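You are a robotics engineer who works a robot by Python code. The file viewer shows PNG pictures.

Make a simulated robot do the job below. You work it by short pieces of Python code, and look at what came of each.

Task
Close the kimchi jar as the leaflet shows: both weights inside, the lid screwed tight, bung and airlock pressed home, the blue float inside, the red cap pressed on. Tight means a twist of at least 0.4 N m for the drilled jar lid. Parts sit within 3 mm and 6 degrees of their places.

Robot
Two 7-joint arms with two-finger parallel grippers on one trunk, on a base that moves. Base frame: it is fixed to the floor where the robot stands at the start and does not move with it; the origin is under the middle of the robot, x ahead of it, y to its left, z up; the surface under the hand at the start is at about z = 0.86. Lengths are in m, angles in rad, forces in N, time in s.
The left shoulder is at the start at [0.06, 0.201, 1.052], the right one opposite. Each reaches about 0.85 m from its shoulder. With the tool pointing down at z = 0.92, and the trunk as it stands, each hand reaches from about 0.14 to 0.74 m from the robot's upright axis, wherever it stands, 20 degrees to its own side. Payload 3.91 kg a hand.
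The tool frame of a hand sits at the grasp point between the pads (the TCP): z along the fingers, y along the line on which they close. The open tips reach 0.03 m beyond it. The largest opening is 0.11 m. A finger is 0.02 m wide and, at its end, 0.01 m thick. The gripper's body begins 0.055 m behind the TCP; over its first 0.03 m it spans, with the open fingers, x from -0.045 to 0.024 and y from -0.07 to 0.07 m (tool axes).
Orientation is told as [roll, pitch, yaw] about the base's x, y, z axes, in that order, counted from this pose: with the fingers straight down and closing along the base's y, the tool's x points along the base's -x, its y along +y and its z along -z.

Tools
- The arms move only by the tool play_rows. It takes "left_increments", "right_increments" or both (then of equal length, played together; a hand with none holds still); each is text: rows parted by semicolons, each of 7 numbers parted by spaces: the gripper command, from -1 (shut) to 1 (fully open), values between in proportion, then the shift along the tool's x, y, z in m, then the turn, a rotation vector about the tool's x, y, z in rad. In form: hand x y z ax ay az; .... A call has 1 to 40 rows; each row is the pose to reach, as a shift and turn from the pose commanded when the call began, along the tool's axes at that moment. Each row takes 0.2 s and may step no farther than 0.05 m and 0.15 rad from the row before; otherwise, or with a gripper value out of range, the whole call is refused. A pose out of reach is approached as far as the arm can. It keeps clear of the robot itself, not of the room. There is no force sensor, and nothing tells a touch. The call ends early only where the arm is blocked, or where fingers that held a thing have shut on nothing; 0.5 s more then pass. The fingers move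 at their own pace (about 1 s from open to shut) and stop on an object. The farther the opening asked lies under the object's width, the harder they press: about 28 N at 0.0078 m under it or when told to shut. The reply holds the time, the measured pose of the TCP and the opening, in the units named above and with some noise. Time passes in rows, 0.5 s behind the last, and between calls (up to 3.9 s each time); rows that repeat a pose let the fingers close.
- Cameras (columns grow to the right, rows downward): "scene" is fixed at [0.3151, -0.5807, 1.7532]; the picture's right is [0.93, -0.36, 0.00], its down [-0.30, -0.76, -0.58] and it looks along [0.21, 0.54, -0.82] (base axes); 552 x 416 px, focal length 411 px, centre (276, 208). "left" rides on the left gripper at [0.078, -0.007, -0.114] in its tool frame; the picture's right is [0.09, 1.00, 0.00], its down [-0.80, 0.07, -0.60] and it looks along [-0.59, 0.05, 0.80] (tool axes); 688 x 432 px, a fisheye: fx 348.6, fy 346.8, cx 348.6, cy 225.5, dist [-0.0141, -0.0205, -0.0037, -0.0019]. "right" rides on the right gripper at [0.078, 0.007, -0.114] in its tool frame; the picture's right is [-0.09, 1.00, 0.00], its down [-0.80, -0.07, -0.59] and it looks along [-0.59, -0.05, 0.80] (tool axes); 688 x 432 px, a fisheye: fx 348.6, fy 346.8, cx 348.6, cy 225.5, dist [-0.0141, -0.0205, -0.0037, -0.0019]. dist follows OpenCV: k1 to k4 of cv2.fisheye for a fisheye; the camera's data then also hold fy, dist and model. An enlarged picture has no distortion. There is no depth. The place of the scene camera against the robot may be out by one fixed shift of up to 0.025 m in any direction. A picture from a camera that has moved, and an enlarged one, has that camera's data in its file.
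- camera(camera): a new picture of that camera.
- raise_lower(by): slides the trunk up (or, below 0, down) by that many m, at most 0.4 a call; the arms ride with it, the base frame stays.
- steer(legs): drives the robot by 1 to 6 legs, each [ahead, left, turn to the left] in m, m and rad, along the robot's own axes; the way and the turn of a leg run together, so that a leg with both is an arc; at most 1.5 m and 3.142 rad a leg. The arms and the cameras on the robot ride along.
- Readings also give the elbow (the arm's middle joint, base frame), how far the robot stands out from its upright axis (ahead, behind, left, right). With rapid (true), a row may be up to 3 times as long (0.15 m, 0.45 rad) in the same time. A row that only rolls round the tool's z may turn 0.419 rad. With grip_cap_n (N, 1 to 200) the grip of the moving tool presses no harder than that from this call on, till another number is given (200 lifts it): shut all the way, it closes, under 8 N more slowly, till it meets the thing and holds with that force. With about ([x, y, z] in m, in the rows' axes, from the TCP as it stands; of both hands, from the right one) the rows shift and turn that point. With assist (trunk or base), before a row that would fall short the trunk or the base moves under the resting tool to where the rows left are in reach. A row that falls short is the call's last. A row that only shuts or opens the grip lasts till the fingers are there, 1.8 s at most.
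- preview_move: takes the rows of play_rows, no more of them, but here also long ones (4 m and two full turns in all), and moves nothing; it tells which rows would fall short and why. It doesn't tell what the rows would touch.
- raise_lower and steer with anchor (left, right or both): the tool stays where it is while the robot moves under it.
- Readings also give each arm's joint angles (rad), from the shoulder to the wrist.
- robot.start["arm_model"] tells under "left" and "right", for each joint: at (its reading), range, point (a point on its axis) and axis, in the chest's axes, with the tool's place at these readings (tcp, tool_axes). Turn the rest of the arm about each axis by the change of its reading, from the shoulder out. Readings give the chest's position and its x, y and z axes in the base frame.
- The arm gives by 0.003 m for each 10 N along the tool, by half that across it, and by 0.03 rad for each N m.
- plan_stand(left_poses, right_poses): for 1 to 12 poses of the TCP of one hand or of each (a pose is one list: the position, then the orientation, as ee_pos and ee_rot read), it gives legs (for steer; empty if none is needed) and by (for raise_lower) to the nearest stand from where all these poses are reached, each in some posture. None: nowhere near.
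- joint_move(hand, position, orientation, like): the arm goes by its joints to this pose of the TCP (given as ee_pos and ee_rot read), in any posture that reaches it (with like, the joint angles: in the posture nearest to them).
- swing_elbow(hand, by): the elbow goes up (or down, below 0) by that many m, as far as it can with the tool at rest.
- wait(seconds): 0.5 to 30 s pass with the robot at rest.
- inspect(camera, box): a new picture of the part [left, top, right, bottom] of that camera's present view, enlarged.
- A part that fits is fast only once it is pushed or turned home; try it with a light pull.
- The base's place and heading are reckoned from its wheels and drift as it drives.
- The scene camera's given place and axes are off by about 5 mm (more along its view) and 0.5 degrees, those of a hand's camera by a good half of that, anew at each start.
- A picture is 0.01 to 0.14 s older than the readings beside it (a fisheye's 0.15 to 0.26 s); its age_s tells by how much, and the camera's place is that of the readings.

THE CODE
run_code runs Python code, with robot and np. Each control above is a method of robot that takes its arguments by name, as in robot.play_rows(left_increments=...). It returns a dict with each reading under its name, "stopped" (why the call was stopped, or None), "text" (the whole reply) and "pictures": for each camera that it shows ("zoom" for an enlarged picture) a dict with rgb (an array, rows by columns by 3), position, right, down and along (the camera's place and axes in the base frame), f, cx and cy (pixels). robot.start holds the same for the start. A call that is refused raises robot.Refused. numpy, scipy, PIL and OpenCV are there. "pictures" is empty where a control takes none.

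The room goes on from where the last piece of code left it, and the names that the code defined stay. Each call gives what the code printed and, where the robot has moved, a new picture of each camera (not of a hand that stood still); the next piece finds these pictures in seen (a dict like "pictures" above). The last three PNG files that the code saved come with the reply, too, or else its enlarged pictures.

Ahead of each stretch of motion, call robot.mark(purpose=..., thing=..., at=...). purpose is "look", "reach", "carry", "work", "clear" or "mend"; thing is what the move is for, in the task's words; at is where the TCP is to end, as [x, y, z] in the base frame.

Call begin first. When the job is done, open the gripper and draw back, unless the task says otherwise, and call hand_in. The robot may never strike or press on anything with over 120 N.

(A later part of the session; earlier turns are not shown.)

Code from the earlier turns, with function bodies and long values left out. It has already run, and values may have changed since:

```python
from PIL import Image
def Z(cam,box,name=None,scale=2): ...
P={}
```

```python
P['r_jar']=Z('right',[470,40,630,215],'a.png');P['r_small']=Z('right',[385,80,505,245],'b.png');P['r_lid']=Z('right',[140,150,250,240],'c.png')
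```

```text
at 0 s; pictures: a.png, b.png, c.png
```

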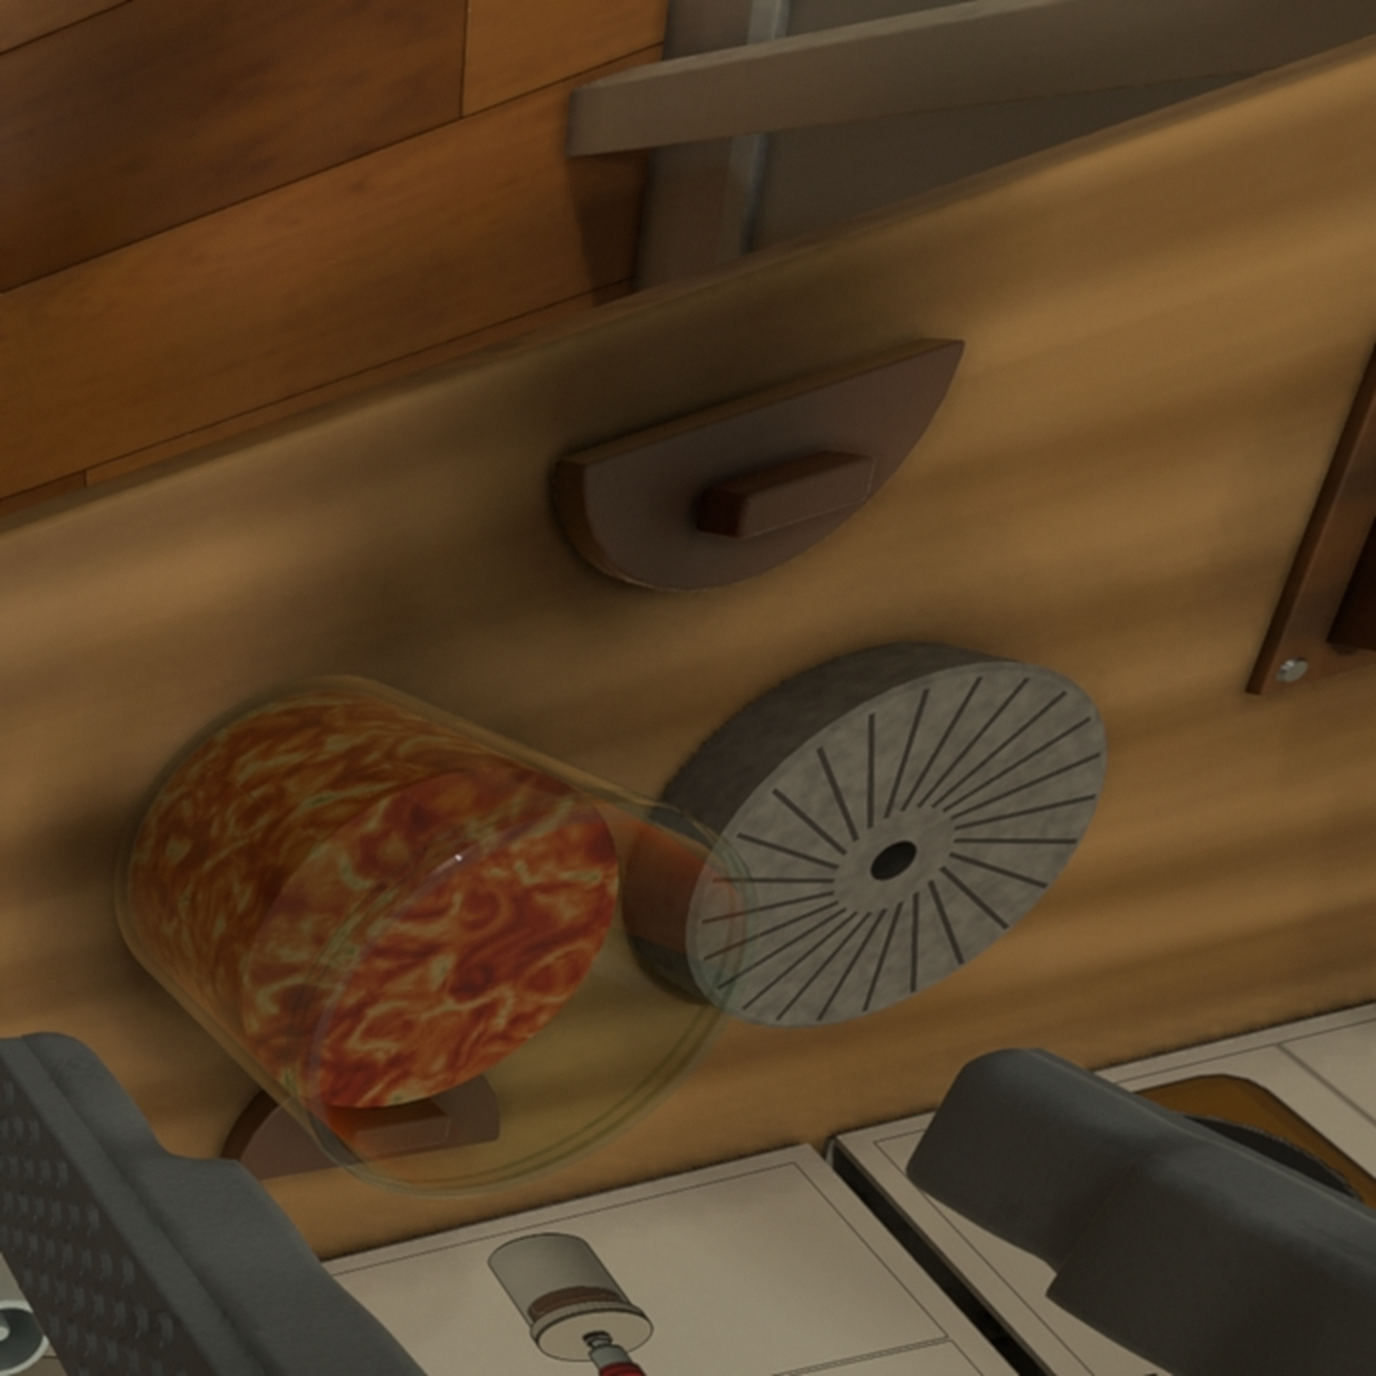

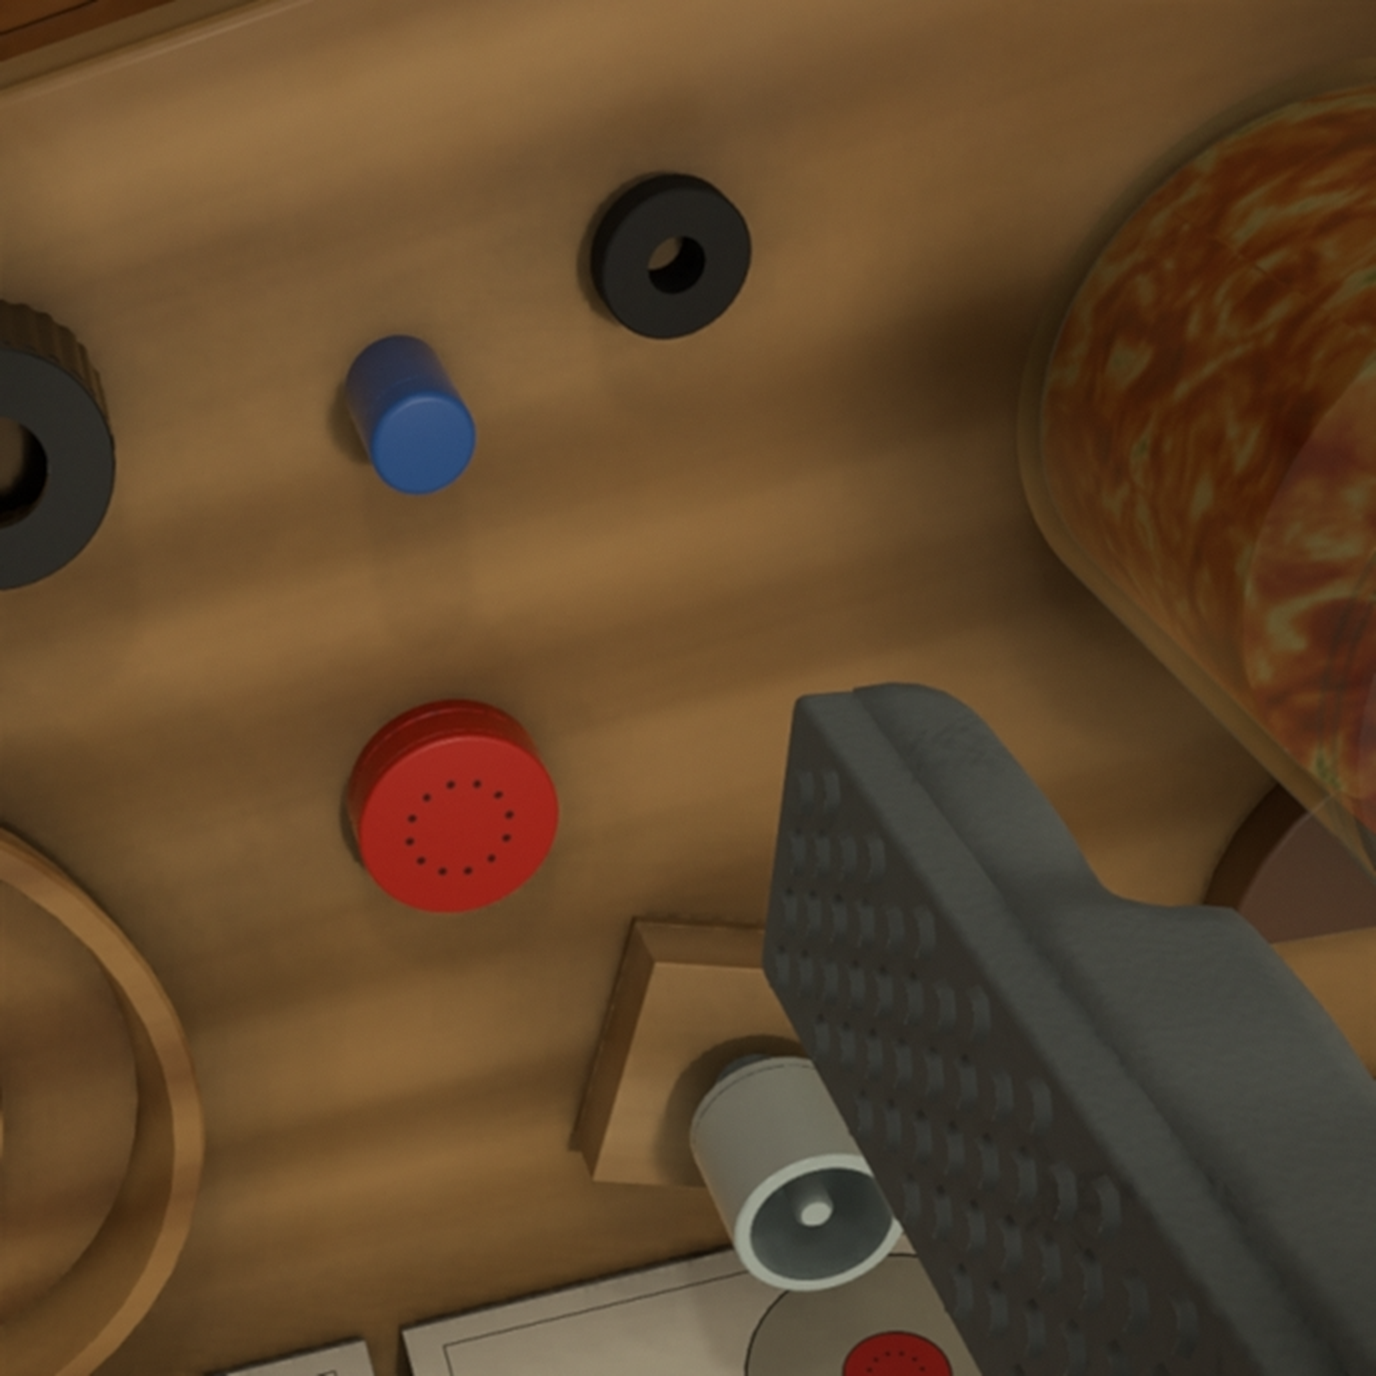

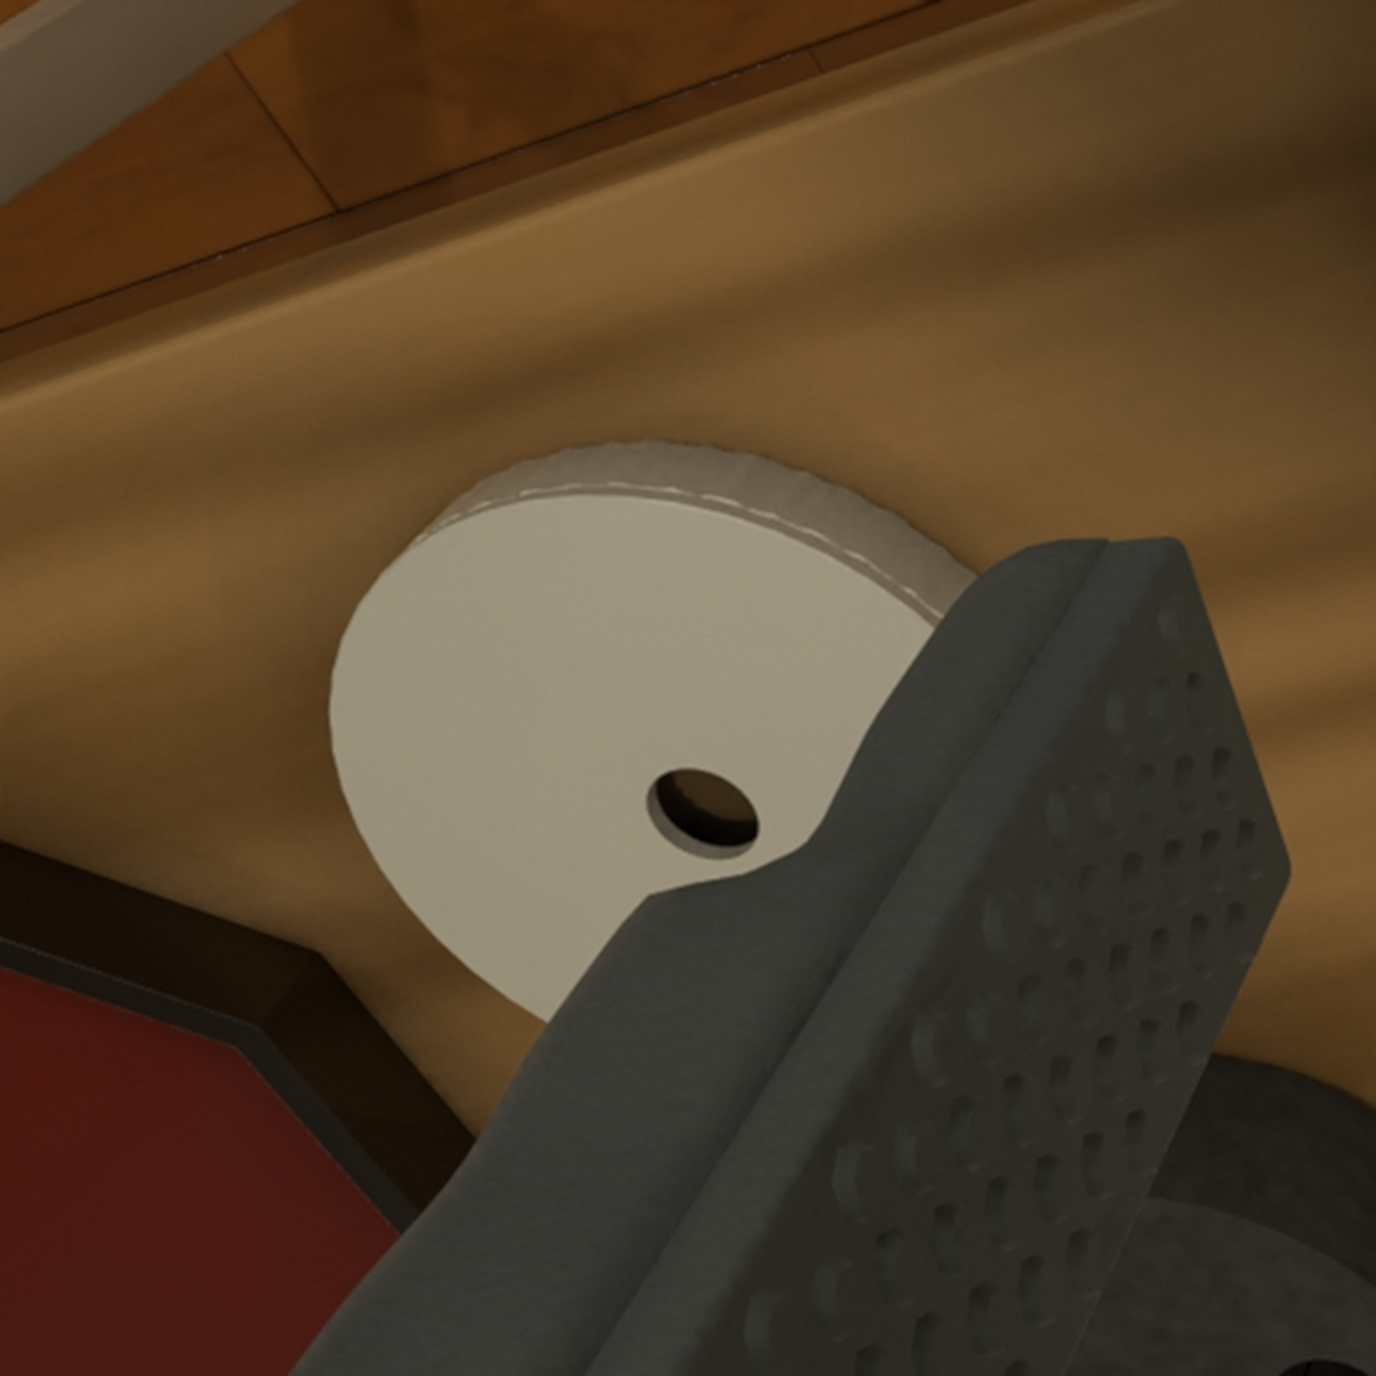

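```python
import cv2
from scipy.spatial.transform import Rotation as Rot
from scipy.optimize import least_squares
np.set_printoptions(precision=4,suppress=True,linewidth=160)
for k in P: print(k,{a:b for a,b in P[k].items() if a!='rgb'})
def ray(p,uv,s=2):
    u=(uv[0]+0.5)/s-0.5 if False else uv[0]/s; v=uv[1]/s
    if p.get('model')=='fisheye':
        K=np.array([[p['f'],0,p['cx']],[0,p['fy'],p['cy']],[0,0,1.]])
        x,y=cv2.fisheye.undistortPoints(np.array([[[u,v]]],float),K,np.array(p['dist']))[0,0]
    else:
        x=(u-p['cx'])/p['f']; y=(v-p['cy'])/p.get('fy',p['f'])
    d=x*np.array(p['right'])+y*np.array(p['down'])+np.array(p['along'])
    return np.array(p['position']),d/np.linalg.norm(d)
def proj(p,X,s=2):
    X=np.atleast_2d(X)-p['position']
    M=np.linalg.inv(np.array([p['right'],p['down'],p['along']]).T)
    c=X@M.T
    if p.get('model')=='fisheye':
        r=np.hypot(c[:,0],c[:,1]); th=np.arctan2(r,c[:,2]); k=p['dist']
        td=th*(1+k[0]*th**2+k[1]*th**4+k[2]*th**6+k[3]*th**8)
        x=c[:,0]/r*td;y=c[:,1]/r*td
    else: x=c[:,0]/c[:,2];y=c[:,1]/c[:,2]
    return np.c_[x*p['f']+p['cx'],y*p.get('fy',p['f'])+p['cy']]*s
def onz(p,uv,z,s=2):
    o,d=ray(p,uv,s); return o+d*(z-o[2])/d[2]
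def tri(*obs,s=2):
    A=np.zeros((3,3));b=np.zeros(3);R=[]
    for p,uv in obs:
        if isinstance(p,str):p=P[p]
        o,d=ray(p,uv,s);M=np.eye(3)-np.outer(d,d);A+=M;b+=M@o;R.append((o,M))
    X=np.linalg.solve(A,b)
    return X,[round(1000*np.linalg.norm(M@(X-o)),1) for o,M in R]
OB={'bung':[('l_small',(732,282)),('r_small',(677,265)),('s_small',(200,561))],
'float':[('l_small',(458,408)),('r_small',(423,444)),('s_small',(339,642))],
'pin':[('l_small',(889,1228)),('r_small',(816,1213)),('s_small',(808,145))],
'cap':[('l_small',(611,811)),('r_small',(460,828)),('s_small',(654,536))],
'w1c':[('l_w1',(183,596)),('r_jar',(583,464)),('s_jar',(60,513))],
'w1d':[('l_w1',(1135,448)),('r_jar',(963,342))],
'w1h':[('l_w1',(538,876)),('r_jar',(741,537))],
'w1h2':[('l_w1',(851,706)),('r_jar',(874,457))],
'w2a':[('l_jar',(1168,1212)),('r_jar',(499,1138)),('s_jar',(780,187))],
'w2b':[('l_jar',(673,1219)),('s_jar',(931,405))],
'w2h':[('l_jar',(1017,1191)),('r_jar',(449,1140)),('s_jar',(772,229))],
'green':[('l_jar',(460,985)),('s_jar',(654,375))],
'blk':[('l_small',(821,974)),('r_small',(655,962)),('s_small',(722,367))],
'lid':[('r_lid',(703,814)),('s_lid',(538,417))]}
for k,o in OB.items():
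    print(k,tri(*o), tri(*o[:2]))
```

```text
s_jar {'position': array([ 0.3151, -0.5807,  1.7532]), 'right': array([ 0.9311, -0.3649,  0.    ]), 'down': array([-0.2983, -0.7613, -0.5757]), 'along': array([ 0.2101,  0.536 , -0.8176]), 'f': 2137.0, 'cx': 515.2, 'cy': 483.6, 'age_s': 0.084}
s_small {'position': array([ 0.3151, -0.5807,  1.7532]), 'right': array([ 0.9311, -0.3649,  0.    ]), 'down': array([-0.2983, -0.7613, -0.5757]), 'along': array([ 0.2101,  0.536 , -0.8176]), 'f': 2084.9, 'cx': 347.0, 'cy': 294.2, 'age_s': 0.084}
s_lid {'position': array([ 0.3151, -0.5807,  1.7532]), 'right': array([ 0.9311, -0.3649,  0.    ]), 'down': array([-0.2983, -0.7613, -0.5757]), 'along': array([ 0.2101,  0.536 , -0.8176]), 'f': 2011.3, 'cx': -86.2, 'cy': -450.3, 'age_s': 0.084}
l_jar {'position': array([0.3253, 0.1854, 1.3287]), 'right': array([-0.0878,  0.9961,  0.0008]), 'down': array([0.8018, 0.0702, 0.5936]), 'along': array([ 0.5913,  0.0527, -0.8048]), 'f': 1319.6, 'cx': 359.8, 'cy': 727.9, 'age_s': 0.157}
l_w1 {'position': array([0.3253, 0.1854, 1.3287]), 'right': array([-0.0878,  0.9961,  0.0008]), 'down': array([0.8018, 0.0702, 0.5936]), 'along': array([ 0.5913,  0.0527, -0.8048]), 'f': 1826.7, 'cx': -202.5, 'cy': 1413.0, 'age_s': 0.157}
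l_small {'position': array([0.3253, 0.1854, 1.3287]), 'right': array([-0.0878,  0.9961,  0.0008]), 'down': array([0.8018, 0.0702, 0.5936]), 'along': array([ 0.5913,  0.0527, -0.8048]), 'f': 1077.7, 'cx': 703.1, 'cy': 621.4, 'age_s': 0.157}
r_jar {'position': array([ 0.2923, -0.0703,  1.3683]), 'right': array([ 0.0882,  0.9961, -0.0003]), 'down': array([ 0.8012, -0.0707,  0.5942]), 'along': array([ 0.5919, -0.0526, -0.8043]), 'f': 713.3, 'cx': -259.9, 'cy': 669.2, 'age_s': 0.254}
r_small {'position': array([ 0.2923, -0.0703,  1.3683]), 'right': array([ 0.0882,  0.9961, -0.0003]), 'down': array([ 0.8012, -0.0707,  0.5942]), 'along': array([ 0.5919, -0.0526, -0.8043]), 'f': 1256.0, 'cx': -49.2, 'cy': 611.5, 'age_s': 0.254}
r_lid {'position': array([ 0.2923, -0.0703,  1.3683]), 'right': array([ 0.0882,  0.9961, -0.0003]), 'down': array([ 0.8012, -0.0707,  0.5942]), 'along': array([ 0.5919, -0.0526, -0.8043]), 'f': 1666.6, 'cx': 1173.3, 'cy': 517.0, 'age_s': 0.254}
bung (array([0.4356, 0.0611, 0.8687]), [np.float64(2.0), np.float64(9.3), np.float64(11.0)]) (array([0.4378, 0.0632, 0.8802]), [np.float64(2.8), np.float64(2.8)])
float (array([0.4587, 0.0103, 0.8886]), [np.float64(2.2), np.float64(9.5), np.float64(11.5)]) (array([0.4609, 0.0134, 0.8989]), [np.float64(2.9), np.float64(2.9)])
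pin (array([0.6182, 0.0918, 0.931 ]), [np.float64(4.9), np.float64(9.3), np.float64(14.1)]) (array([0.621 , 0.0948, 0.9379]), [np.float64(2.0), np.float64(2.0)])
cap (array([0.5491, 0.0235, 0.8749]), [np.float64(3.3), np.float64(9.8), np.float64(13.0)]) (array([0.551 , 0.0266, 0.8843]), [np.float64(2.7), np.float64(2.7)])
w1c (array([0.3591, 0.2547, 0.8582]), [np.float64(1.7), np.float64(8.7), np.float64(9.6)]) (array([0.3616, 0.2514, 0.8745]), [np.float64(2.1), np.float64(2.1)])
w1d (array([0.3401, 0.3477, 0.8749]), [np.float64(2.4), np.float64(2.4)]) (array([0.3401, 0.3477, 0.8749]), [np.float64(2.4), np.float64(2.4)])
w1h (array([0.3817, 0.2905, 0.8949]), [np.float64(2.0), np.float64(2.0)]) (array([0.3817, 0.2905, 0.8949]), [np.float64(2.0), np.float64(2.0)])
w1h2 (array([0.3637, 0.3185, 0.8961]), [np.float64(2.4), np.float64(2.4)]) (array([0.3637, 0.3185, 0.8961]), [np.float64(2.4), np.float64(2.4)])
w2a (array([0.5871, 0.2965, 0.8709]), [np.float64(5.8), np.float64(8.6), np.float64(14.3)]) (array([0.5902, 0.2985, 0.878 ]), [np.float64(1.3), np.float64(1.3)])
w2b (array([0.5967, 0.1981, 0.8646]), [np.float64(9.2), np.float64(9.2)]) (array([0.5967, 0.1981, 0.8646]), [np.float64(9.2), np.float64(9.2)])
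w2h (array([0.5737, 0.2624, 0.8909]), [np.float64(5.3), np.float64(9.3), np.float64(14.6)]) (array([0.5757, 0.2638, 0.8998]), [np.float64(1.6), np.float64(1.6)])
green (array([0.5077, 0.1595, 0.9479]), [np.float64(7.9), np.float64(7.9)]) (array([0.5077, 0.1595, 0.9479]), [np.float64(7.9), np.float64(7.9)])
blk (array([0.5854, 0.068 , 0.8776]), [np.float64(3.9), np.float64(9.3), np.float64(13.2)]) (array([0.5878, 0.0708, 0.8855]), [np.float64(2.4), np.float64(2.4)])
lid (array([ 0.5665, -0.3835,  0.8806]), [np.float64(11.5), np.float64(11.5)]) (array([ 0.5665, -0.3835,  0.8806]), [np.float64(11.5), np.float64(11.5)])
at 0 s; pictures: none, as the robot has not moved
```

```python
def camof(k): return {'s':'scene','l':'left','r':'right'}[k[0]]
def adj(p,e):
    q=dict(p);R=Rot.from_rotvec(e[3:]).as_matrix()
    q['position']=p['position']+e[:3]
    for a in('right','down','along'):q[a]=R@p[a]
    return q
names=list(OB)
X0=np.array([tri(*OB[k])[0] for k in names])
def res(x):
    E={'scene':x[:6],'left':x[6:12],'right':x[12:18]};X=x[18:].reshape(-1,3);r=[]
    for i,k in enumerate(names):
        for pk,uv in OB[k]:
            q=adj(P[pk],E[camof(pk)]);r+=list((proj(q,X[i])[0]-uv)/2.0)
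    r+=list(x[:3]/0.014)+list(x[3:6]/0.006)
    for j in(6,12): r+=list(x[j:j+3]/0.002)+list(x[j+3:j+6]/0.0035)
    return np.array(r)
s=least_squares(res,np.r_[np.zeros(18),X0.ravel()])
print(s.cost,s.x[:18].reshape(3,6))
for k,X in zip(names,s.x[18:].reshape(-1,3)):print(k,X)
E0={'scene':s.x[:6],'left':s.x[6:12],'right':s.x[12:18]}
Q={k:adj(P[k],E0[camof(k)]) for k in P}
def circ(p,uvs,z,s=2):
    X=np.array([onz(p,uv,z,s) for uv in uvs])[:,:2]
    f=least_squares(lambda c:np.linalg.norm(X-c[:2],axis=1)-c[2],np.r_[X.mean(0),0.03])
    return f.x,np.abs(f.fun).max()
zl=s.x[-1]
print('lid',circ(Q['s_lid'],[(510,150),(263,390),(817,460),(560,707),(350,204),(723,240),(750,628),(345,605)],zl))
print('hole',circ(Q['s_lid'],[(496,414),(581,421),(534,374),(543,460)],zl))
def circ3(obs,x0):
    def f(c):
        r=[]
        for p,uvs in obs:
            for uv in uvs: r.append(np.linalg.norm(onz(p,uv,c[2])[:2]-c[:2])-c[3])
        return np.array(r)
    s=least_squares(f,x0);return s.x,s.fun*1000
print('rim',circ3([(Q['l_jar'],[(240,850),(1109,850),(675,1264),(400,1165),(950,1165)]),(Q['r_jar'],[(450,1195),(600,1150),(700,1065),(757,920),(350,1170)])],[.5,.2,1,.055]))
print('kimchi',circ3([(Q['l_jar'],[(322,720),(1038,740),(680,1072),(450,990),(910,995),(680,375)]),(Q['r_jar'],[(619,880),(360,1107),(520,1045),(590,965)]),(Q['s_jar'],[(470,196),(666,335),(470,487),(600,238)])],[.5,.2,1,.055]))
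print('base',circ(Q['l_jar'],[(690,191),(500,255),(880,255),(430,325),(955,330)],0.862),circ(Q['s_jar'],[(510,733),(705,580),(650,688),(380,703)],0.862))
```

```text
8.26705138780546 [[ 0.0081  0.0047  0.0117  0.0047 -0.0063  0.0045]
 [ 0.0018 -0.0006 -0.0006 -0.0031 -0.0008  0.0026]
 [-0.002   0.0005  0.0003  0.0025  0.0029 -0.0029]]
bung [0.4364 0.0633 0.8846]
float [0.4595 0.0138 0.9024]
pin [0.6186 0.0948 0.9406]
cap [0.5492 0.0269 0.8872]
w1c [0.3608 0.2485 0.8822]
w1d [0.3392 0.3429 0.8829]
w1h [0.3805 0.287  0.9024]
w1h2 [0.3626 0.3145 0.9034]
w2a [0.5861 0.2952 0.8847]
w2b [0.597  0.1991 0.8843]
w2h [0.5728 0.2616 0.9041]
green [0.509  0.1613 0.9668]
blk [0.5853 0.0709 0.8893]
lid [ 0.5701 -0.3763  0.887 ]
lid (array([ 0.5701, -0.3763,  0.0601]), np.float64(0.00031915182873595155))
hole (array([ 0.5702, -0.3763,  0.0093]), np.float64(5.6012183124449014e-05))
rim (array([0.4692, 0.1911, 1.0159, 0.0546]), array([ 0.1791,  0.481 ,  0.6046, -0.1492, -0.5519, -0.5352,  0.3381,  0.2118, -0.5341, -0.0441]))
kimchi (array([0.469 , 0.191 , 0.9666, 0.051 ]), array([-0.4012, -0.0259,  0.8283,  0.5795,  0.8741, -0.4306,  0.3351,  0.609 ,  0.295 ,  0.0198,  0.3871, -0.3186,  0.3359, -3.0874]))
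base (array([0.4728, 0.1921, 0.0564]), np.float64(0.0001110790368457279)) (array([0.4725, 0.1968, 0.0534]), np.float64(0.0007924302030500804))
at 0 s; pictures: none, as the robot has not moved
```

```python
R0=np.diag([-1.,1,-1])
def RM(rpy): return Rot.from_euler('xyz',rpy).as_matrix()@R0
def RPY(R): return Rot.from_matrix(R@R0.T).as_euler('xyz')
st=robot.start
RL=RM(st['left_ee_rot']);pL=np.array(st['left_ee_pos'])
for uv in [(581,746),(533,741),(480,735),(440,750),(380,805),(300,915),(245,925),(183,929),(100,1010),(0,1130)]:
    o,d=ray(P['l_small'],uv);o=RL.T@(o-pL);d=RL.T@d
    print(uv,o+d*(0.01-o[0])/d[0])
print(o)
for uv in [(581,746),(619,985)]:
    o,d=ray(P['l_small'],uv);o=RL.T@(o-pL);d=RL.T@d
    print(uv,o+d*(-0.055-o[1])/d[1])
r=robot.camera(camera='left');print(r.keys(),r['text'])
P['l_f']=Z('left',[130,120,560,300],'a.png');P['r_f']=Z('right',[140,120,570,300],'b.png')
```

```text
(581, 746) [ 0.01   -0.0579  0.0282]
(533, 741) [ 0.01   -0.0613  0.0284]
(480, 735) [ 0.01   -0.065   0.0287]
(440, 750) [ 0.01   -0.0667  0.0258]
(380, 805) [ 0.01   -0.0674  0.0169]
(300, 915) [ 0.01   -0.0665  0.0018]
(245, 925) [ 0.01   -0.069   0.0002]
(183, 929) [ 0.01   -0.0721 -0.0008]
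(100, 1010) [ 0.01   -0.0724 -0.0102]
(0, 1130) [ 0.01   -0.0717 -0.0221]
[ 0.0763 -0.0061 -0.1133]
(581, 746) [ 0.0138 -0.055   0.0202]
(619, 985) [-0.0046 -0.055   0.0207]
dict_keys(['stopped', 'text', 'taken', 'pictures']) taken
at 0 s; pictures: a.png, b.png
```

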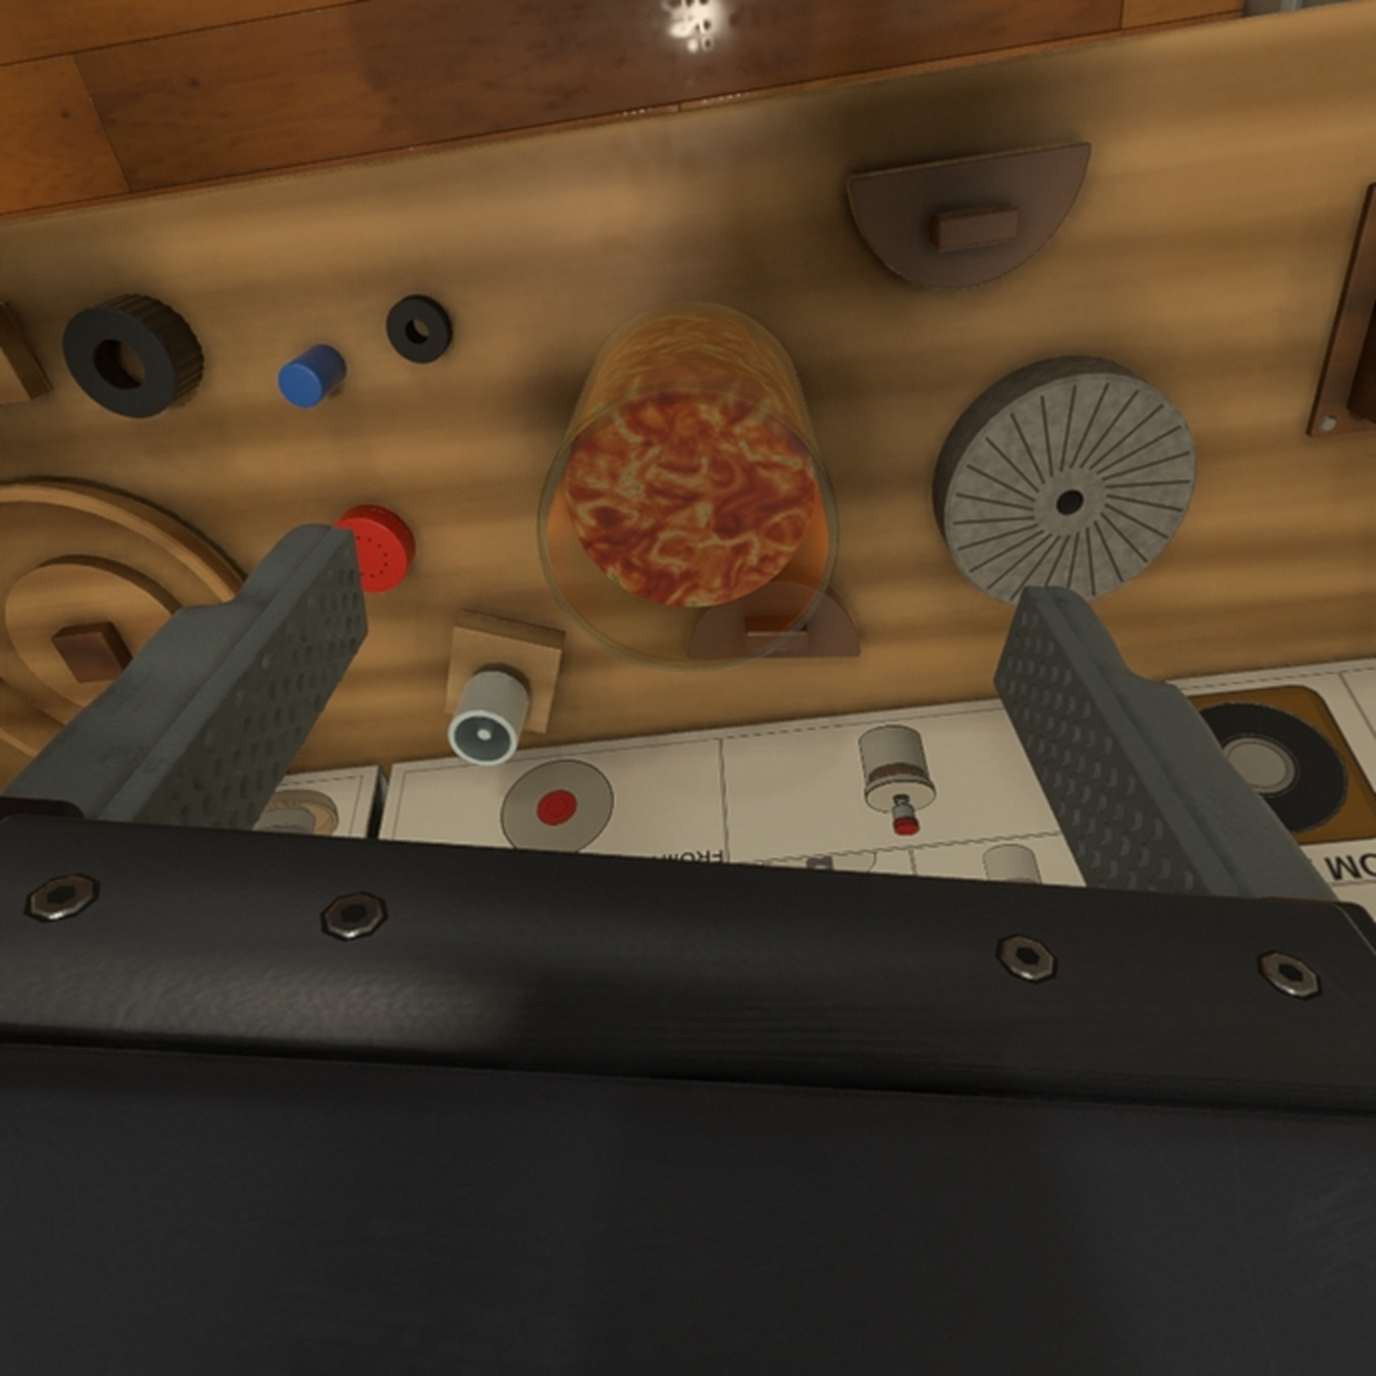

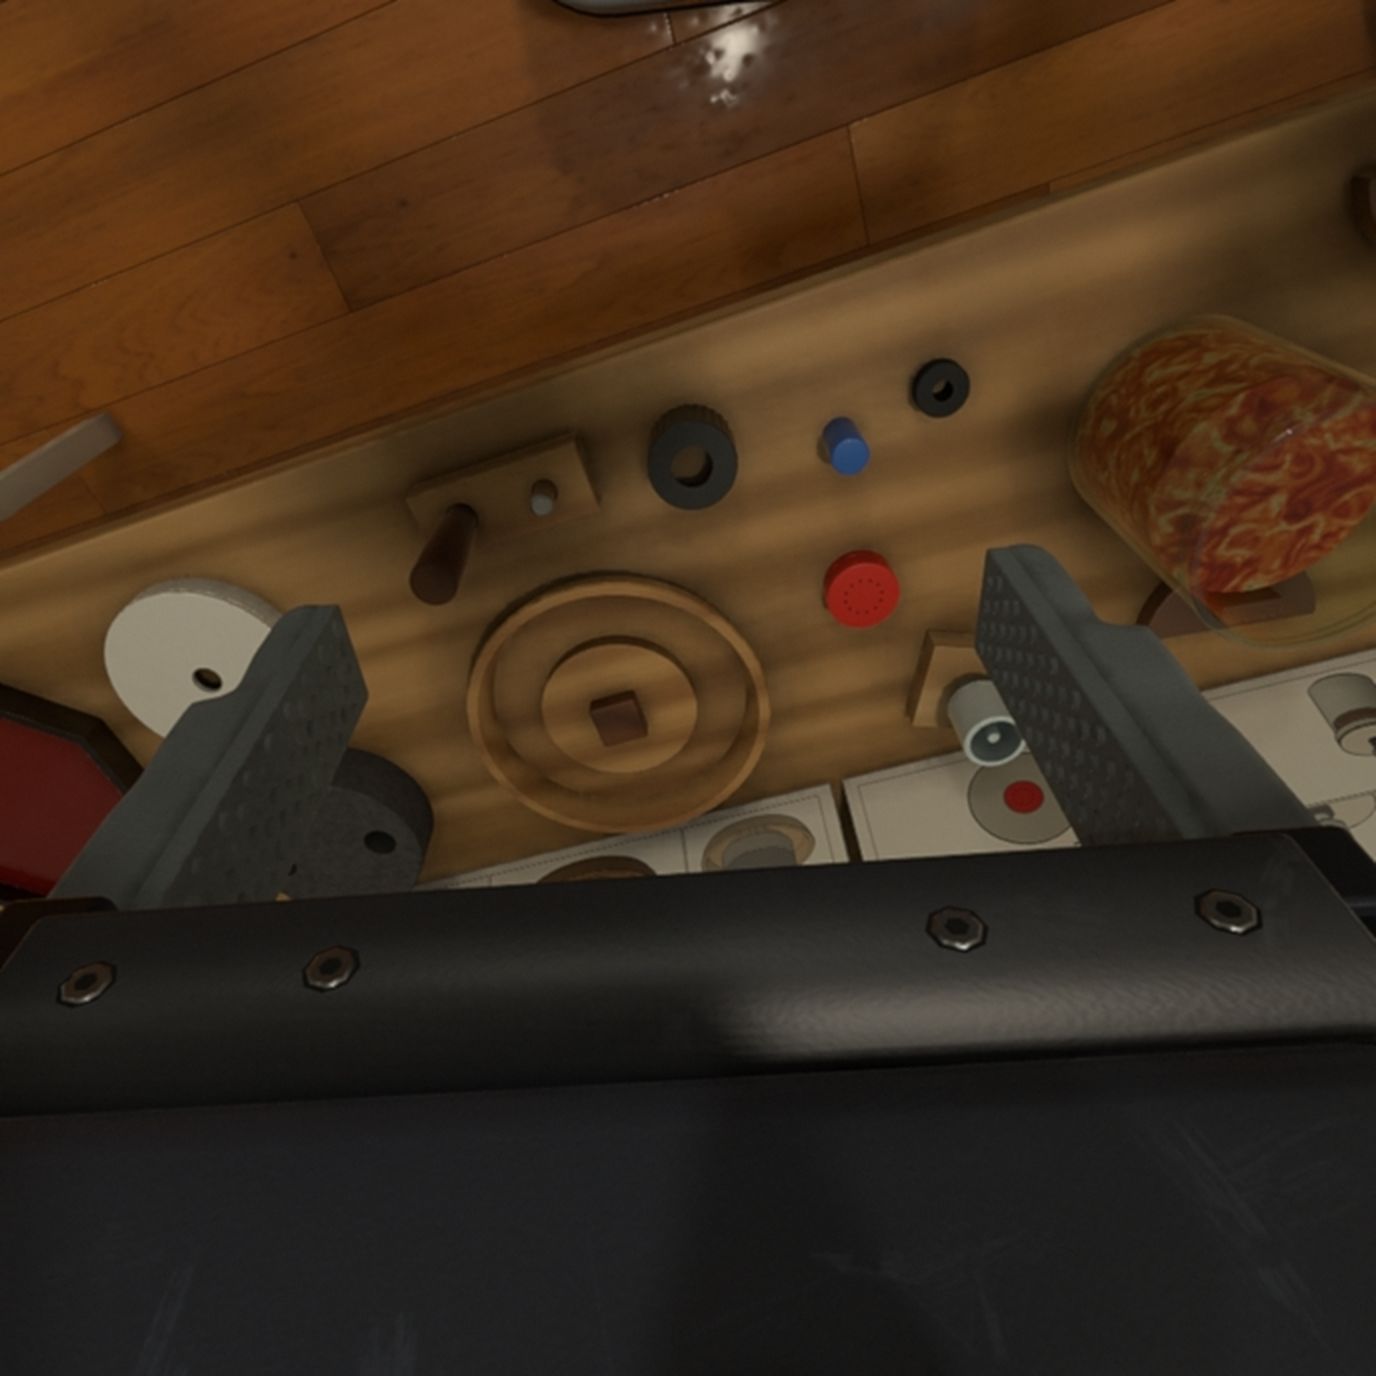

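```python
def ortho(M):
    u,s,v=np.linalg.svd(M);return u@v
CM={'left':dict(p=np.array([0.078,-0.007,-0.114])),'right':dict(p=np.array([0.078,0.007,-0.114]))}
for h in CM:
    p=st['pictures'][h];Rt=RM(st[h+'_ee_rot'])
    CM[h]['R']=ortho(Rt.T@np.array([p['right'],p['down'],p['along']]).T);print(CM[h]['R'].T)
def intool(p,h):
    q=dict(p);q['position']=CM[h]['p'];q['right'],q['down'],q['along']=CM[h]['R'].T;return q
def sym(p,h,a,b):
    q=intool(p,h)
    f=least_squares(lambda X:np.r_[proj(q,X*[1,-1,1])[0]-a,proj(q,X)[0]-b],[0,0.05,0.02])
    out=[]
    for uv,y in((a,-.055),(b,.055)):
        o,d=ray(q,uv);out.append(o+d*(y-o[1])/d[1])
    return out
print(sym(P['l_f'],'left',(353,531),(1026,587)),sym(P['l_f'],'left',(368,633),(995,686)))
print(sym(P['r_f'],'right',(338,605),(988,549)),sym(P['r_f'],'right',(368,696),(975,645)))
for k,uvs,z in [('l_w1',[(540,762),(851,712),(851,826),(540,876)],0.903),('l_w1',[(183,596),(1135,448)],0.883),('l_jar',[(845,1147),(1018,1145),(1018,1191),(845,1195)],0.904),('l_jar',[(673,1219),(1168,1212)],0.8845)]:
    X=np.array([onz(Q[k],uv,z) for uv in uvs]);print(X,X.mean(0),np.linalg.norm(X[1]-X[0]),np.degrees(np.arctan2(-(X[1]-X[0])[0],(X[1]-X[0])[1])))
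print(circ(Q['l_w1'],[(355,955),(510,1020),(595,1027),(770,982),(1000,790),(1105,590)],0.883))
print('inner',circ(Q['l_jar'],[(270,870),(1078,880),(680,487),(680,1231)],1.016))
X=np.array([onz(P['l_f'],uv,0.866) for uv in [(0,222),(1376,5)]]);print(X,np.degrees(np.arctan2(-(X[1]-X[0])[0],(X[1]-X[0])[1])))
X=np.array([onz(P['l_f'],uv,0.866) for uv in [(392,765),(1376,660)]]);print(X)
print('stone',tri((Q['r_jar'],(893,860)),(adj(P['l_f'],E0['left']),(1069,502))))
print('peg',tri((adj(P['r_f'],E0['right']),(433,582)),(adj(st['pictures']['scene'],E0['scene']),(558,536))))
print('seam',onz(Q['s_jar'],(608,686),0.872),onz(Q['s_jar'],(408,700),0.872))
```

```text
[[ 0.0878  0.9961 -0.0007]
 [-0.8011  0.0702 -0.5944]
 [-0.592   0.0527  0.8042]]
[[-0.0892  0.996   0.0004]
 [-0.8017 -0.0715 -0.5934]
 [-0.591  -0.0532  0.8049]]
[array([ 0.0162, -0.055 ,  0.0172]), array([0.0102, 0.055 , 0.0294])] [array([-0.0015, -0.055 ,  0.0171]), array([-0.0098,  0.055 ,  0.0287])]
[array([ 0.0082, -0.055 ,  0.0273]), array([0.0093, 0.055 , 0.0261])] [array([-0.0106, -0.055 ,  0.0271]), array([-0.009 ,  0.055 ,  0.0263])]
[[0.3703 0.2845 0.903 ]
 [0.3631 0.3148 0.903 ]
 [0.3731 0.3178 0.903 ]
 [0.3805 0.287  0.903 ]] [0.3717 0.301  0.903 ] 0.031115431889679704 13.409172727822162
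[[0.3608 0.2484 0.883 ]
 [0.3392 0.3429 0.883 ]] [0.35   0.2957 0.883 ] 0.09689595543242195 12.884809352379502
[[0.5667 0.2287 0.904 ]
 [0.5634 0.2603 0.904 ]
 [0.573  0.2618 0.904 ]
 [0.5769 0.2299 0.904 ]] [0.57   0.2452 0.904 ] 0.03176898623630983 6.02094502549979
[[0.5968 0.1991 0.8845]
 [0.5864 0.2953 0.8845]] [0.5916 0.2472 0.8845] 0.09680695699272322 6.211963112980268
(array([0.3486, 0.2952, 0.0489]), np.float64(8.965137436773435e-05))
inner (array([0.4686, 0.1911, 0.0507]), np.float64(0.0004224294564915687))
[[ 0.4087 -0.1191  0.866 ]
 [ 0.2835  0.4478  0.866 ]] 12.450595881702956
[[0.7019 0.019  0.866 ]
 [0.572  0.6047 0.866 ]]
stone (array([0.4804, 0.374 , 0.9046]), [np.float64(0.1), np.float64(0.1)])
peg (array([ 0.4804, -0.1962,  0.9658]), [np.float64(0.4), np.float64(0.4)])
seam [0.4841 0.1449 0.872 ] [0.4325 0.1595 0.872 ]
at 0 s; pictures: none, as the robot has not moved
```

```python
Rm=ortho(np.array([[0.0885,0.99605,0],[-0.8014,0.0708,-0.5939],[-0.5915,0.053,0.8045]]).T)
CM['left']['R']=Rm
CM['right']['R']=np.diag([1,-1,1.])@Rm@np.diag([-1,1,1.])
def Rc(p): return np.array([p['right'],p['down'],p['along']]).T
def adj(p,e):
    q=dict(p);R=Rc(p)
    q['position']=p['position']+R@e[:3]
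    q['right'],q['down'],q['along']=(R@Rot.from_rotvec(e[3:]).as_matrix()).T
    return q
TO={'left':('l_f',[(353,531),(1026,587),(368,633),(995,686),(62,897),(1290,975),(354,916),(1027,958)]),
    'right':('r_f',[(338,605),(988,549),(368,696),(975,645),(87,984),(1229,912),(330,969),(957,929)])}
OB['stone']=[('r_jar',(893,860)),('l_f',(1069,502))]
def BA(verbose=True):
    global E,W,Q
    names=list(OB)
    X0=np.array([tri(*OB[k])[0] for k in names])
    def res(x,rep=False):
        E={'scene':x[:6],'left':x[6:12],'right':x[12:18]};t=x[18:26];X=x[26:].reshape(-1,3);r=[]
        for i,k in enumerate(names):
            for pk,uv in OB[k]:
                q=adj(P[pk],E[camof(pk)]);o,d=ray(q,uv);v=X[i]-o;e=v-d*(v@d);r+=list(e/(0.0002+0.0004*np.linalg.norm(v)))
                if rep and np.linalg.norm(e)>0.0007:print('  res',k,pk,e*1000)
        T=np.array([[t[0],-.05505,t[1]],[t[0],.05505,t[1]],[-t[0],-.05505,t[1]],[-t[0],.05505,t[1]],[t[2],-t[3],t[4]],[t[2],t[3],t[4]],[t[5],-t[6],t[7]],[t[5],t[6],t[7]]])
        for h,(pk,uvs) in TO.items():
            q=adj(intool(P[pk],h),E[h])
            for j,uv in enumerate(uvs):
                o,d=ray(q,uv);v=T[j]-o;e=v-d*(v@d);r+=list(e/(0.0003 if j<4 else 0.0002))
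                if rep and np.linalg.norm(e)>0.0004:print('  res',h,j,e*1000)
        r+=list(x[:3]/0.014)+list(x[3:6]/0.007)
        for j in(6,12): r+=list(x[j:j+3]/[0.0025,0.0025,0.004])+list(x[j+3:j+6]/0.004)
        return np.array(r)
    s=least_squares(res,np.r_[np.zeros(18),[.01,.028,.024,.05,-.06,.024,.03,-.06],X0.ravel()],x_scale=0.003)
    E={'scene':s.x[:6],'left':s.x[6:12],'right':s.x[12:18]};W=dict(zip(names,s.x[26:].reshape(-1,3)))
    Q={k:adj(P[k],E[camof(k)]) for k in P}
    sd=np.sqrt(np.diag(np.linalg.inv(s.jac.T@s.jac)))
    if verbose:
        print(s.cost,'\n',s.x[:18].reshape(3,6),'\nsd',sd[:18].reshape(3,6),'\n',s.x[18:26],sd[18:20]);res(s.x,True)
        for i,k in enumerate(W):print(k,W[k],sd[26+3*i:29+3*i])
BA()
```

```text
15.121905866233055 
 [[ 0.0112 -0.0092 -0.0139  0.0068  0.0003 -0.0059]
 [ 0.0027  0.0013  0.0044 -0.0008 -0.0027 -0.0048]
 [-0.0003 -0.     -0.0003  0.0045 -0.0011  0.0035]] 
sd [[0.0043 0.0045 0.0044 0.0041 0.004  0.0027]
 [0.0003 0.0014 0.0019 0.0028 0.0019 0.0013]
 [0.0003 0.0014 0.0019 0.0025 0.0016 0.0013]] 
 [ 0.0094  0.0267  0.0231  0.045  -0.0658  0.0234  0.0246 -0.0661] [0.0001 0.0023]
  res w2h s_jar [0.0397 0.5148 0.5122]
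  res left 3 [ 0.4787 -0.1651  0.3647]
  res right 3 [-0.5342  0.0658 -0.3518]
bung [0.4399 0.0642 0.876 ] [0.0011 0.0005 0.003 ]
float [0.4634 0.014  0.8941] [0.0011 0.0005 0.003 ]
pin [0.625  0.0962 0.9328] [0.0015 0.0006 0.003 ]
cap [0.5544 0.0272 0.8787] [0.0013 0.0006 0.0031]
w1c [0.3629 0.2522 0.8738] [0.001  0.0009 0.0033]
w1d [0.3413 0.3472 0.876 ] [0.001  0.0016 0.0037]
w1h [0.383  0.2911 0.8947] [0.001  0.0011 0.0034]
w1h2 [0.3649 0.3187 0.8965] [0.001  0.0013 0.0035]
w2a [0.5916 0.2995 0.8762] [0.0017 0.0013 0.0036]
w2b [0.6028 0.202  0.8758] [0.0016 0.0009 0.0034]
w2h [0.5781 0.2654 0.8964] [0.0015 0.0011 0.0033]
green [0.5135 0.1638 0.9593] [0.0011 0.0006 0.0029]
blk [0.5911 0.0718 0.8808] [0.0015 0.0006 0.0032]
lid [ 0.5753 -0.3824  0.8792] [0.0017 0.0019 0.0033]
stone [0.4842 0.379  0.8972] [0.0015 0.002  0.0039]
at 0 s; pictures: none, as the robot has not moved
```

```python
from scipy.spatial.transform import Slerp
def toolpose(p,h):
    R=ortho(Rc(p))@CM[h]['R'].T;return p['position']-R@CM[h]['p'],R
CMD={h:[np.array(st[h+'_ee_pos']),RM([0,0,0]),0.11] for h in('left','right')}
for h in CMD: print(toolpose(st['pictures'][h],h)[0],CMD[h][0])
LOG=[]
def rowstr(h,poses):
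    p0,Ra,_=CMD[h];out=[]
    for p,R,w in poses:
        d=Ra.T@(p-p0);a=Rot.from_matrix(Ra.T@R).as_rotvec()
        out.append(' '.join('%.5f'%v for v in[np.clip(2*w/0.11-1,-1,1),*d,*a]))
    return ';'.join(out)
def play(preview=False,**kw):
    ps={h:kw.pop(h) for h in('left','right') if h in kw}
    a={h+'_increments':rowstr(h,ps[h]) for h in ps}
    if preview:
        r=robot.preview_move(**a);print(r['text']);return r
    r=robot.play_rows(**a,**kw)
    global last;last=r
    for h in ps:
        CMD[h]=[np.array(ps[h][-1][0]),ps[h][-1][1],ps[h][-1][2]]
        print(h,'rows',len(ps[h]),'cmd',CMD[h][0],RPY(CMD[h][1]),'err mm',1000*(np.array(r[h+'_ee_pos'])-CMD[h][0]),'rot',Rot.from_matrix(RM(r[h+'_ee_rot'])@CMD[h][1].T).as_rotvec(),'w',r[h+'_gripper_width'],'q',r[h+'_joint angles'])
        if h in r['pictures']:
            tp,tR=toolpose(r['pictures'][h],h);print('   by cam err mm',1000*(tp-CMD[h][0]),Rot.from_matrix(tR@CMD[h][1].T).as_rotvec())
    print('t',r['clock'],'stopped',r['stopped'])
    LOG.append({k:v for k,v in r.items() if k!='pictures'})
    if r['stopped']: print(r['text']);raise RuntimeError('stopped')
    return r
def dense(h,wps,blend=0.25):
    K=[list(CMD[h])]
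    for p,R,w in wps:
        R=K[-1][1] if R is None else (RM(R) if np.ndim(R)==1 else R)
        K.append([K[-1][0] if p is None else np.array(p,float),R,K[-1][2] if w is None else w])
    L=[max(np.linalg.norm(b[0]-a[0]),Rot.from_matrix(a[1].T@b[1]).magnitude()/3,1e-5) for a,b in zip(K,K[1:])]
    S=np.r_[0,np.cumsum(L)];s=np.linspace(0,S[-1],801)
    V=np.array([np.r_[k[0],Rot.from_matrix(k[1]@K[0][1].T).as_rotvec(),k[2]] for k in K])
    D=np.array([np.interp(s,S,V[:,j]) for j in range(7)]).T
    for i in range(1,len(K)-1):
        b=min(L[i-1]*0.45,L[i]*0.45,0.04);A=np.array([np.interp(S[i]-b,S,V[:,j]) for j in range(7)]);B=np.array([np.interp(S[i]+b,S,V[:,j]) for j in range(7)])
        m=abs(s-S[i])<b;t=((s[m]-S[i]+b)/(2*b))[:,None];D[m]=(1-t)**2*A+2*t*(1-t)*V[i]+t*t*B
    return D,S[-1],K[0][1]
def prof(n):
    v=np.minimum(np.minimum(np.arange(n)+0.7,n-np.arange(n)-0.5)/2.5,1);return np.cumsum(v)/v.sum(),v.max()/v.sum()
def paths(wp,v=0.2,nmin=2):
    Ds={h:dense(h,wp[h]) for h in wp};Lm=max(d[1] for d in Ds.values());n=nmin
    while prof(n)[1]*Lm>v*0.2:n+=1
    out={}
    for h,(D,L,Ra) in Ds.items():
        u=np.linspace(0,1,len(D));X=np.array([np.interp(prof(n)[0],u,D[:,j]) for j in range(7)]).T
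        out[h]=[(x[:3],Rot.from_rotvec(x[3:6]).as_matrix()@Ra,x[6]) for x in X]
    return out
def go(v=0.2,nmin=2,then={},preview=False,**kw):
    wp={h:kw.pop(h) for h in('left','right') if h in kw};ps=paths(wp,v,nmin)
    if then:
        for h in ps: ps[h].append((ps[h][-1][0],ps[h][-1][1],then.get(h,ps[h][-1][2])))
    return play(preview=preview,**ps,**kw)
def look(key,X,rad,name=None,scale=1.5,gain=1.0):
    cam=camof(key);p=adj(robot.camera(camera=cam)['pictures'][cam],E[cam])
    X=np.array(X,float);uv=proj(p,X,1)[0];r=rad*p['f']/np.linalg.norm(X-p['position'])
    H,Wd=p['rgb'].shape[:2]
    box=[int(max(0,uv[0]-r)),int(max(0,uv[1]-r)),int(min(Wd,uv[0]+r)),int(min(H,uv[1]+r))]
    P[key]=Z(cam,box);Q[key]=adj(P[key],E[cam])
    if name: show(key,name,gain=gain)
    return Q[key]
def show(key,name,curves=[],gain=1.0,s=2):
    im=Image.fromarray(P[key]['rgb']);im=np.array(im.resize((int(im.width*s),int(im.height*s)),Image.LANCZOS))
    if gain!=1: im=(255*(im/255.)**(1/gain)).astype(np.uint8)
    for c in curves:
        for u,v in proj(Q[key],c,s): 
            if abs(u)<1e4 and abs(v)<1e4: cv2.circle(im,(int(round(u)),int(round(v))),2,(0,255,255),-1)
    Image.fromarray(im).save(name)
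y1=np.radians(12.9)
robot.mark(purpose='reach',thing='first weight',at=[0.374,0.305,0.96])
r=go(left=[([0.374,0.305,1.09],[0,0,y1],0.06),([0.374,0.305,0.96],None,0.05)])
print(r['text'])
```

```text
[0.4033 0.1924 1.2147] [0.4015 0.1915 1.2153]
[ 0.3703 -0.0773  1.2543] [ 0.3695 -0.077   1.2532]
left rows 10 cmd [0.374 0.305 0.96 ] [0.     0.     0.2251] err mm [-0.3 -0.3  0.9] rot [ 0.0008  0.0012 -0.0001] w 0.0491 q [-0.012, 0.209, -0.215, 2.012, -0.391, 0.894, 0.271]
t 3.1 stopped None
clock: 3.1
left_ee_pos: [0.3737, 0.3047, 0.9609]
left_ee_rot: [0.001, 0.001, 0.225]
left_gripper_width: 0.0491
left_joint angles: [-0.012, 0.209, -0.215, 2.012, -0.391, 0.894, 0.271]
left_elbow: [0.1312, 0.3133, 1.3613]
right_ee_pos: [0.3693, -0.0769, 1.2532]
right_ee_rot: [0.0, 0.0, 0.001]
right_gripper_width: 0.1101
right_joint angles: [-1.005, 0.283, -0.424, 1.262, -0.18, 1.813, 0.559]
right_elbow: [0.1112, -0.2359, 1.3826]
left joints allow a turn about the tool's z of: [3.316, -4.189]
trunk travel left (down, up): [-0.496, 0.094]
robot x, y, heading: [0.0014, -0.0018, 0.003]
stands out: [0.421, 0.287, 0.378, 0.312]
chest position: [0.0015, 0.0008, 1.0517]
chest axes: [[1.0, 0.0, -0.0013], [0.0, 1.0, -0.0005], [0.0013, 0.0005, 1.0]]
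at 3 s; pictures: scene, left
```

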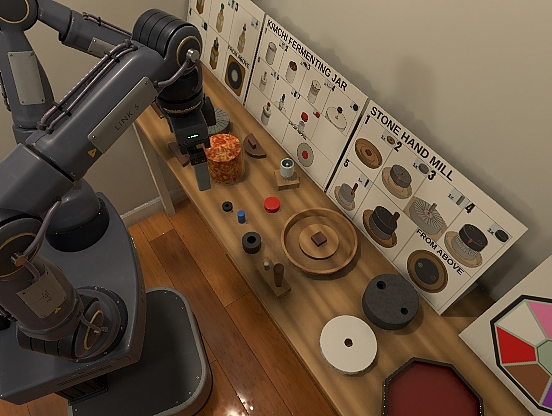

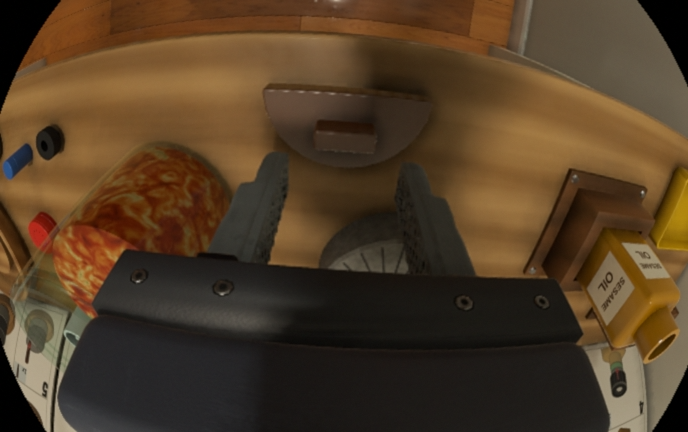

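```python
print(toolpose(seen['left'],'left')[0],RPY(toolpose(seen['left'],'left')[1]))
look('l_w1b',[0.385,0.305,0.89],0.06,'a.png',gain=1.4)
look('r_hand',[0.36,0.305,1.03],0.16,'b.png',gain=1.4)
print(toolpose(P['l_w1b'],'left')[0],toolpose(P['r_hand'],'right')[0])
```

```text
[0.3733 0.306  0.9617] [0.0015 0.0012 0.2241]
[0.3733 0.306  0.9617] [ 0.3702 -0.0771  1.2543]
at 3 s; pictures: a.png, b.png
```

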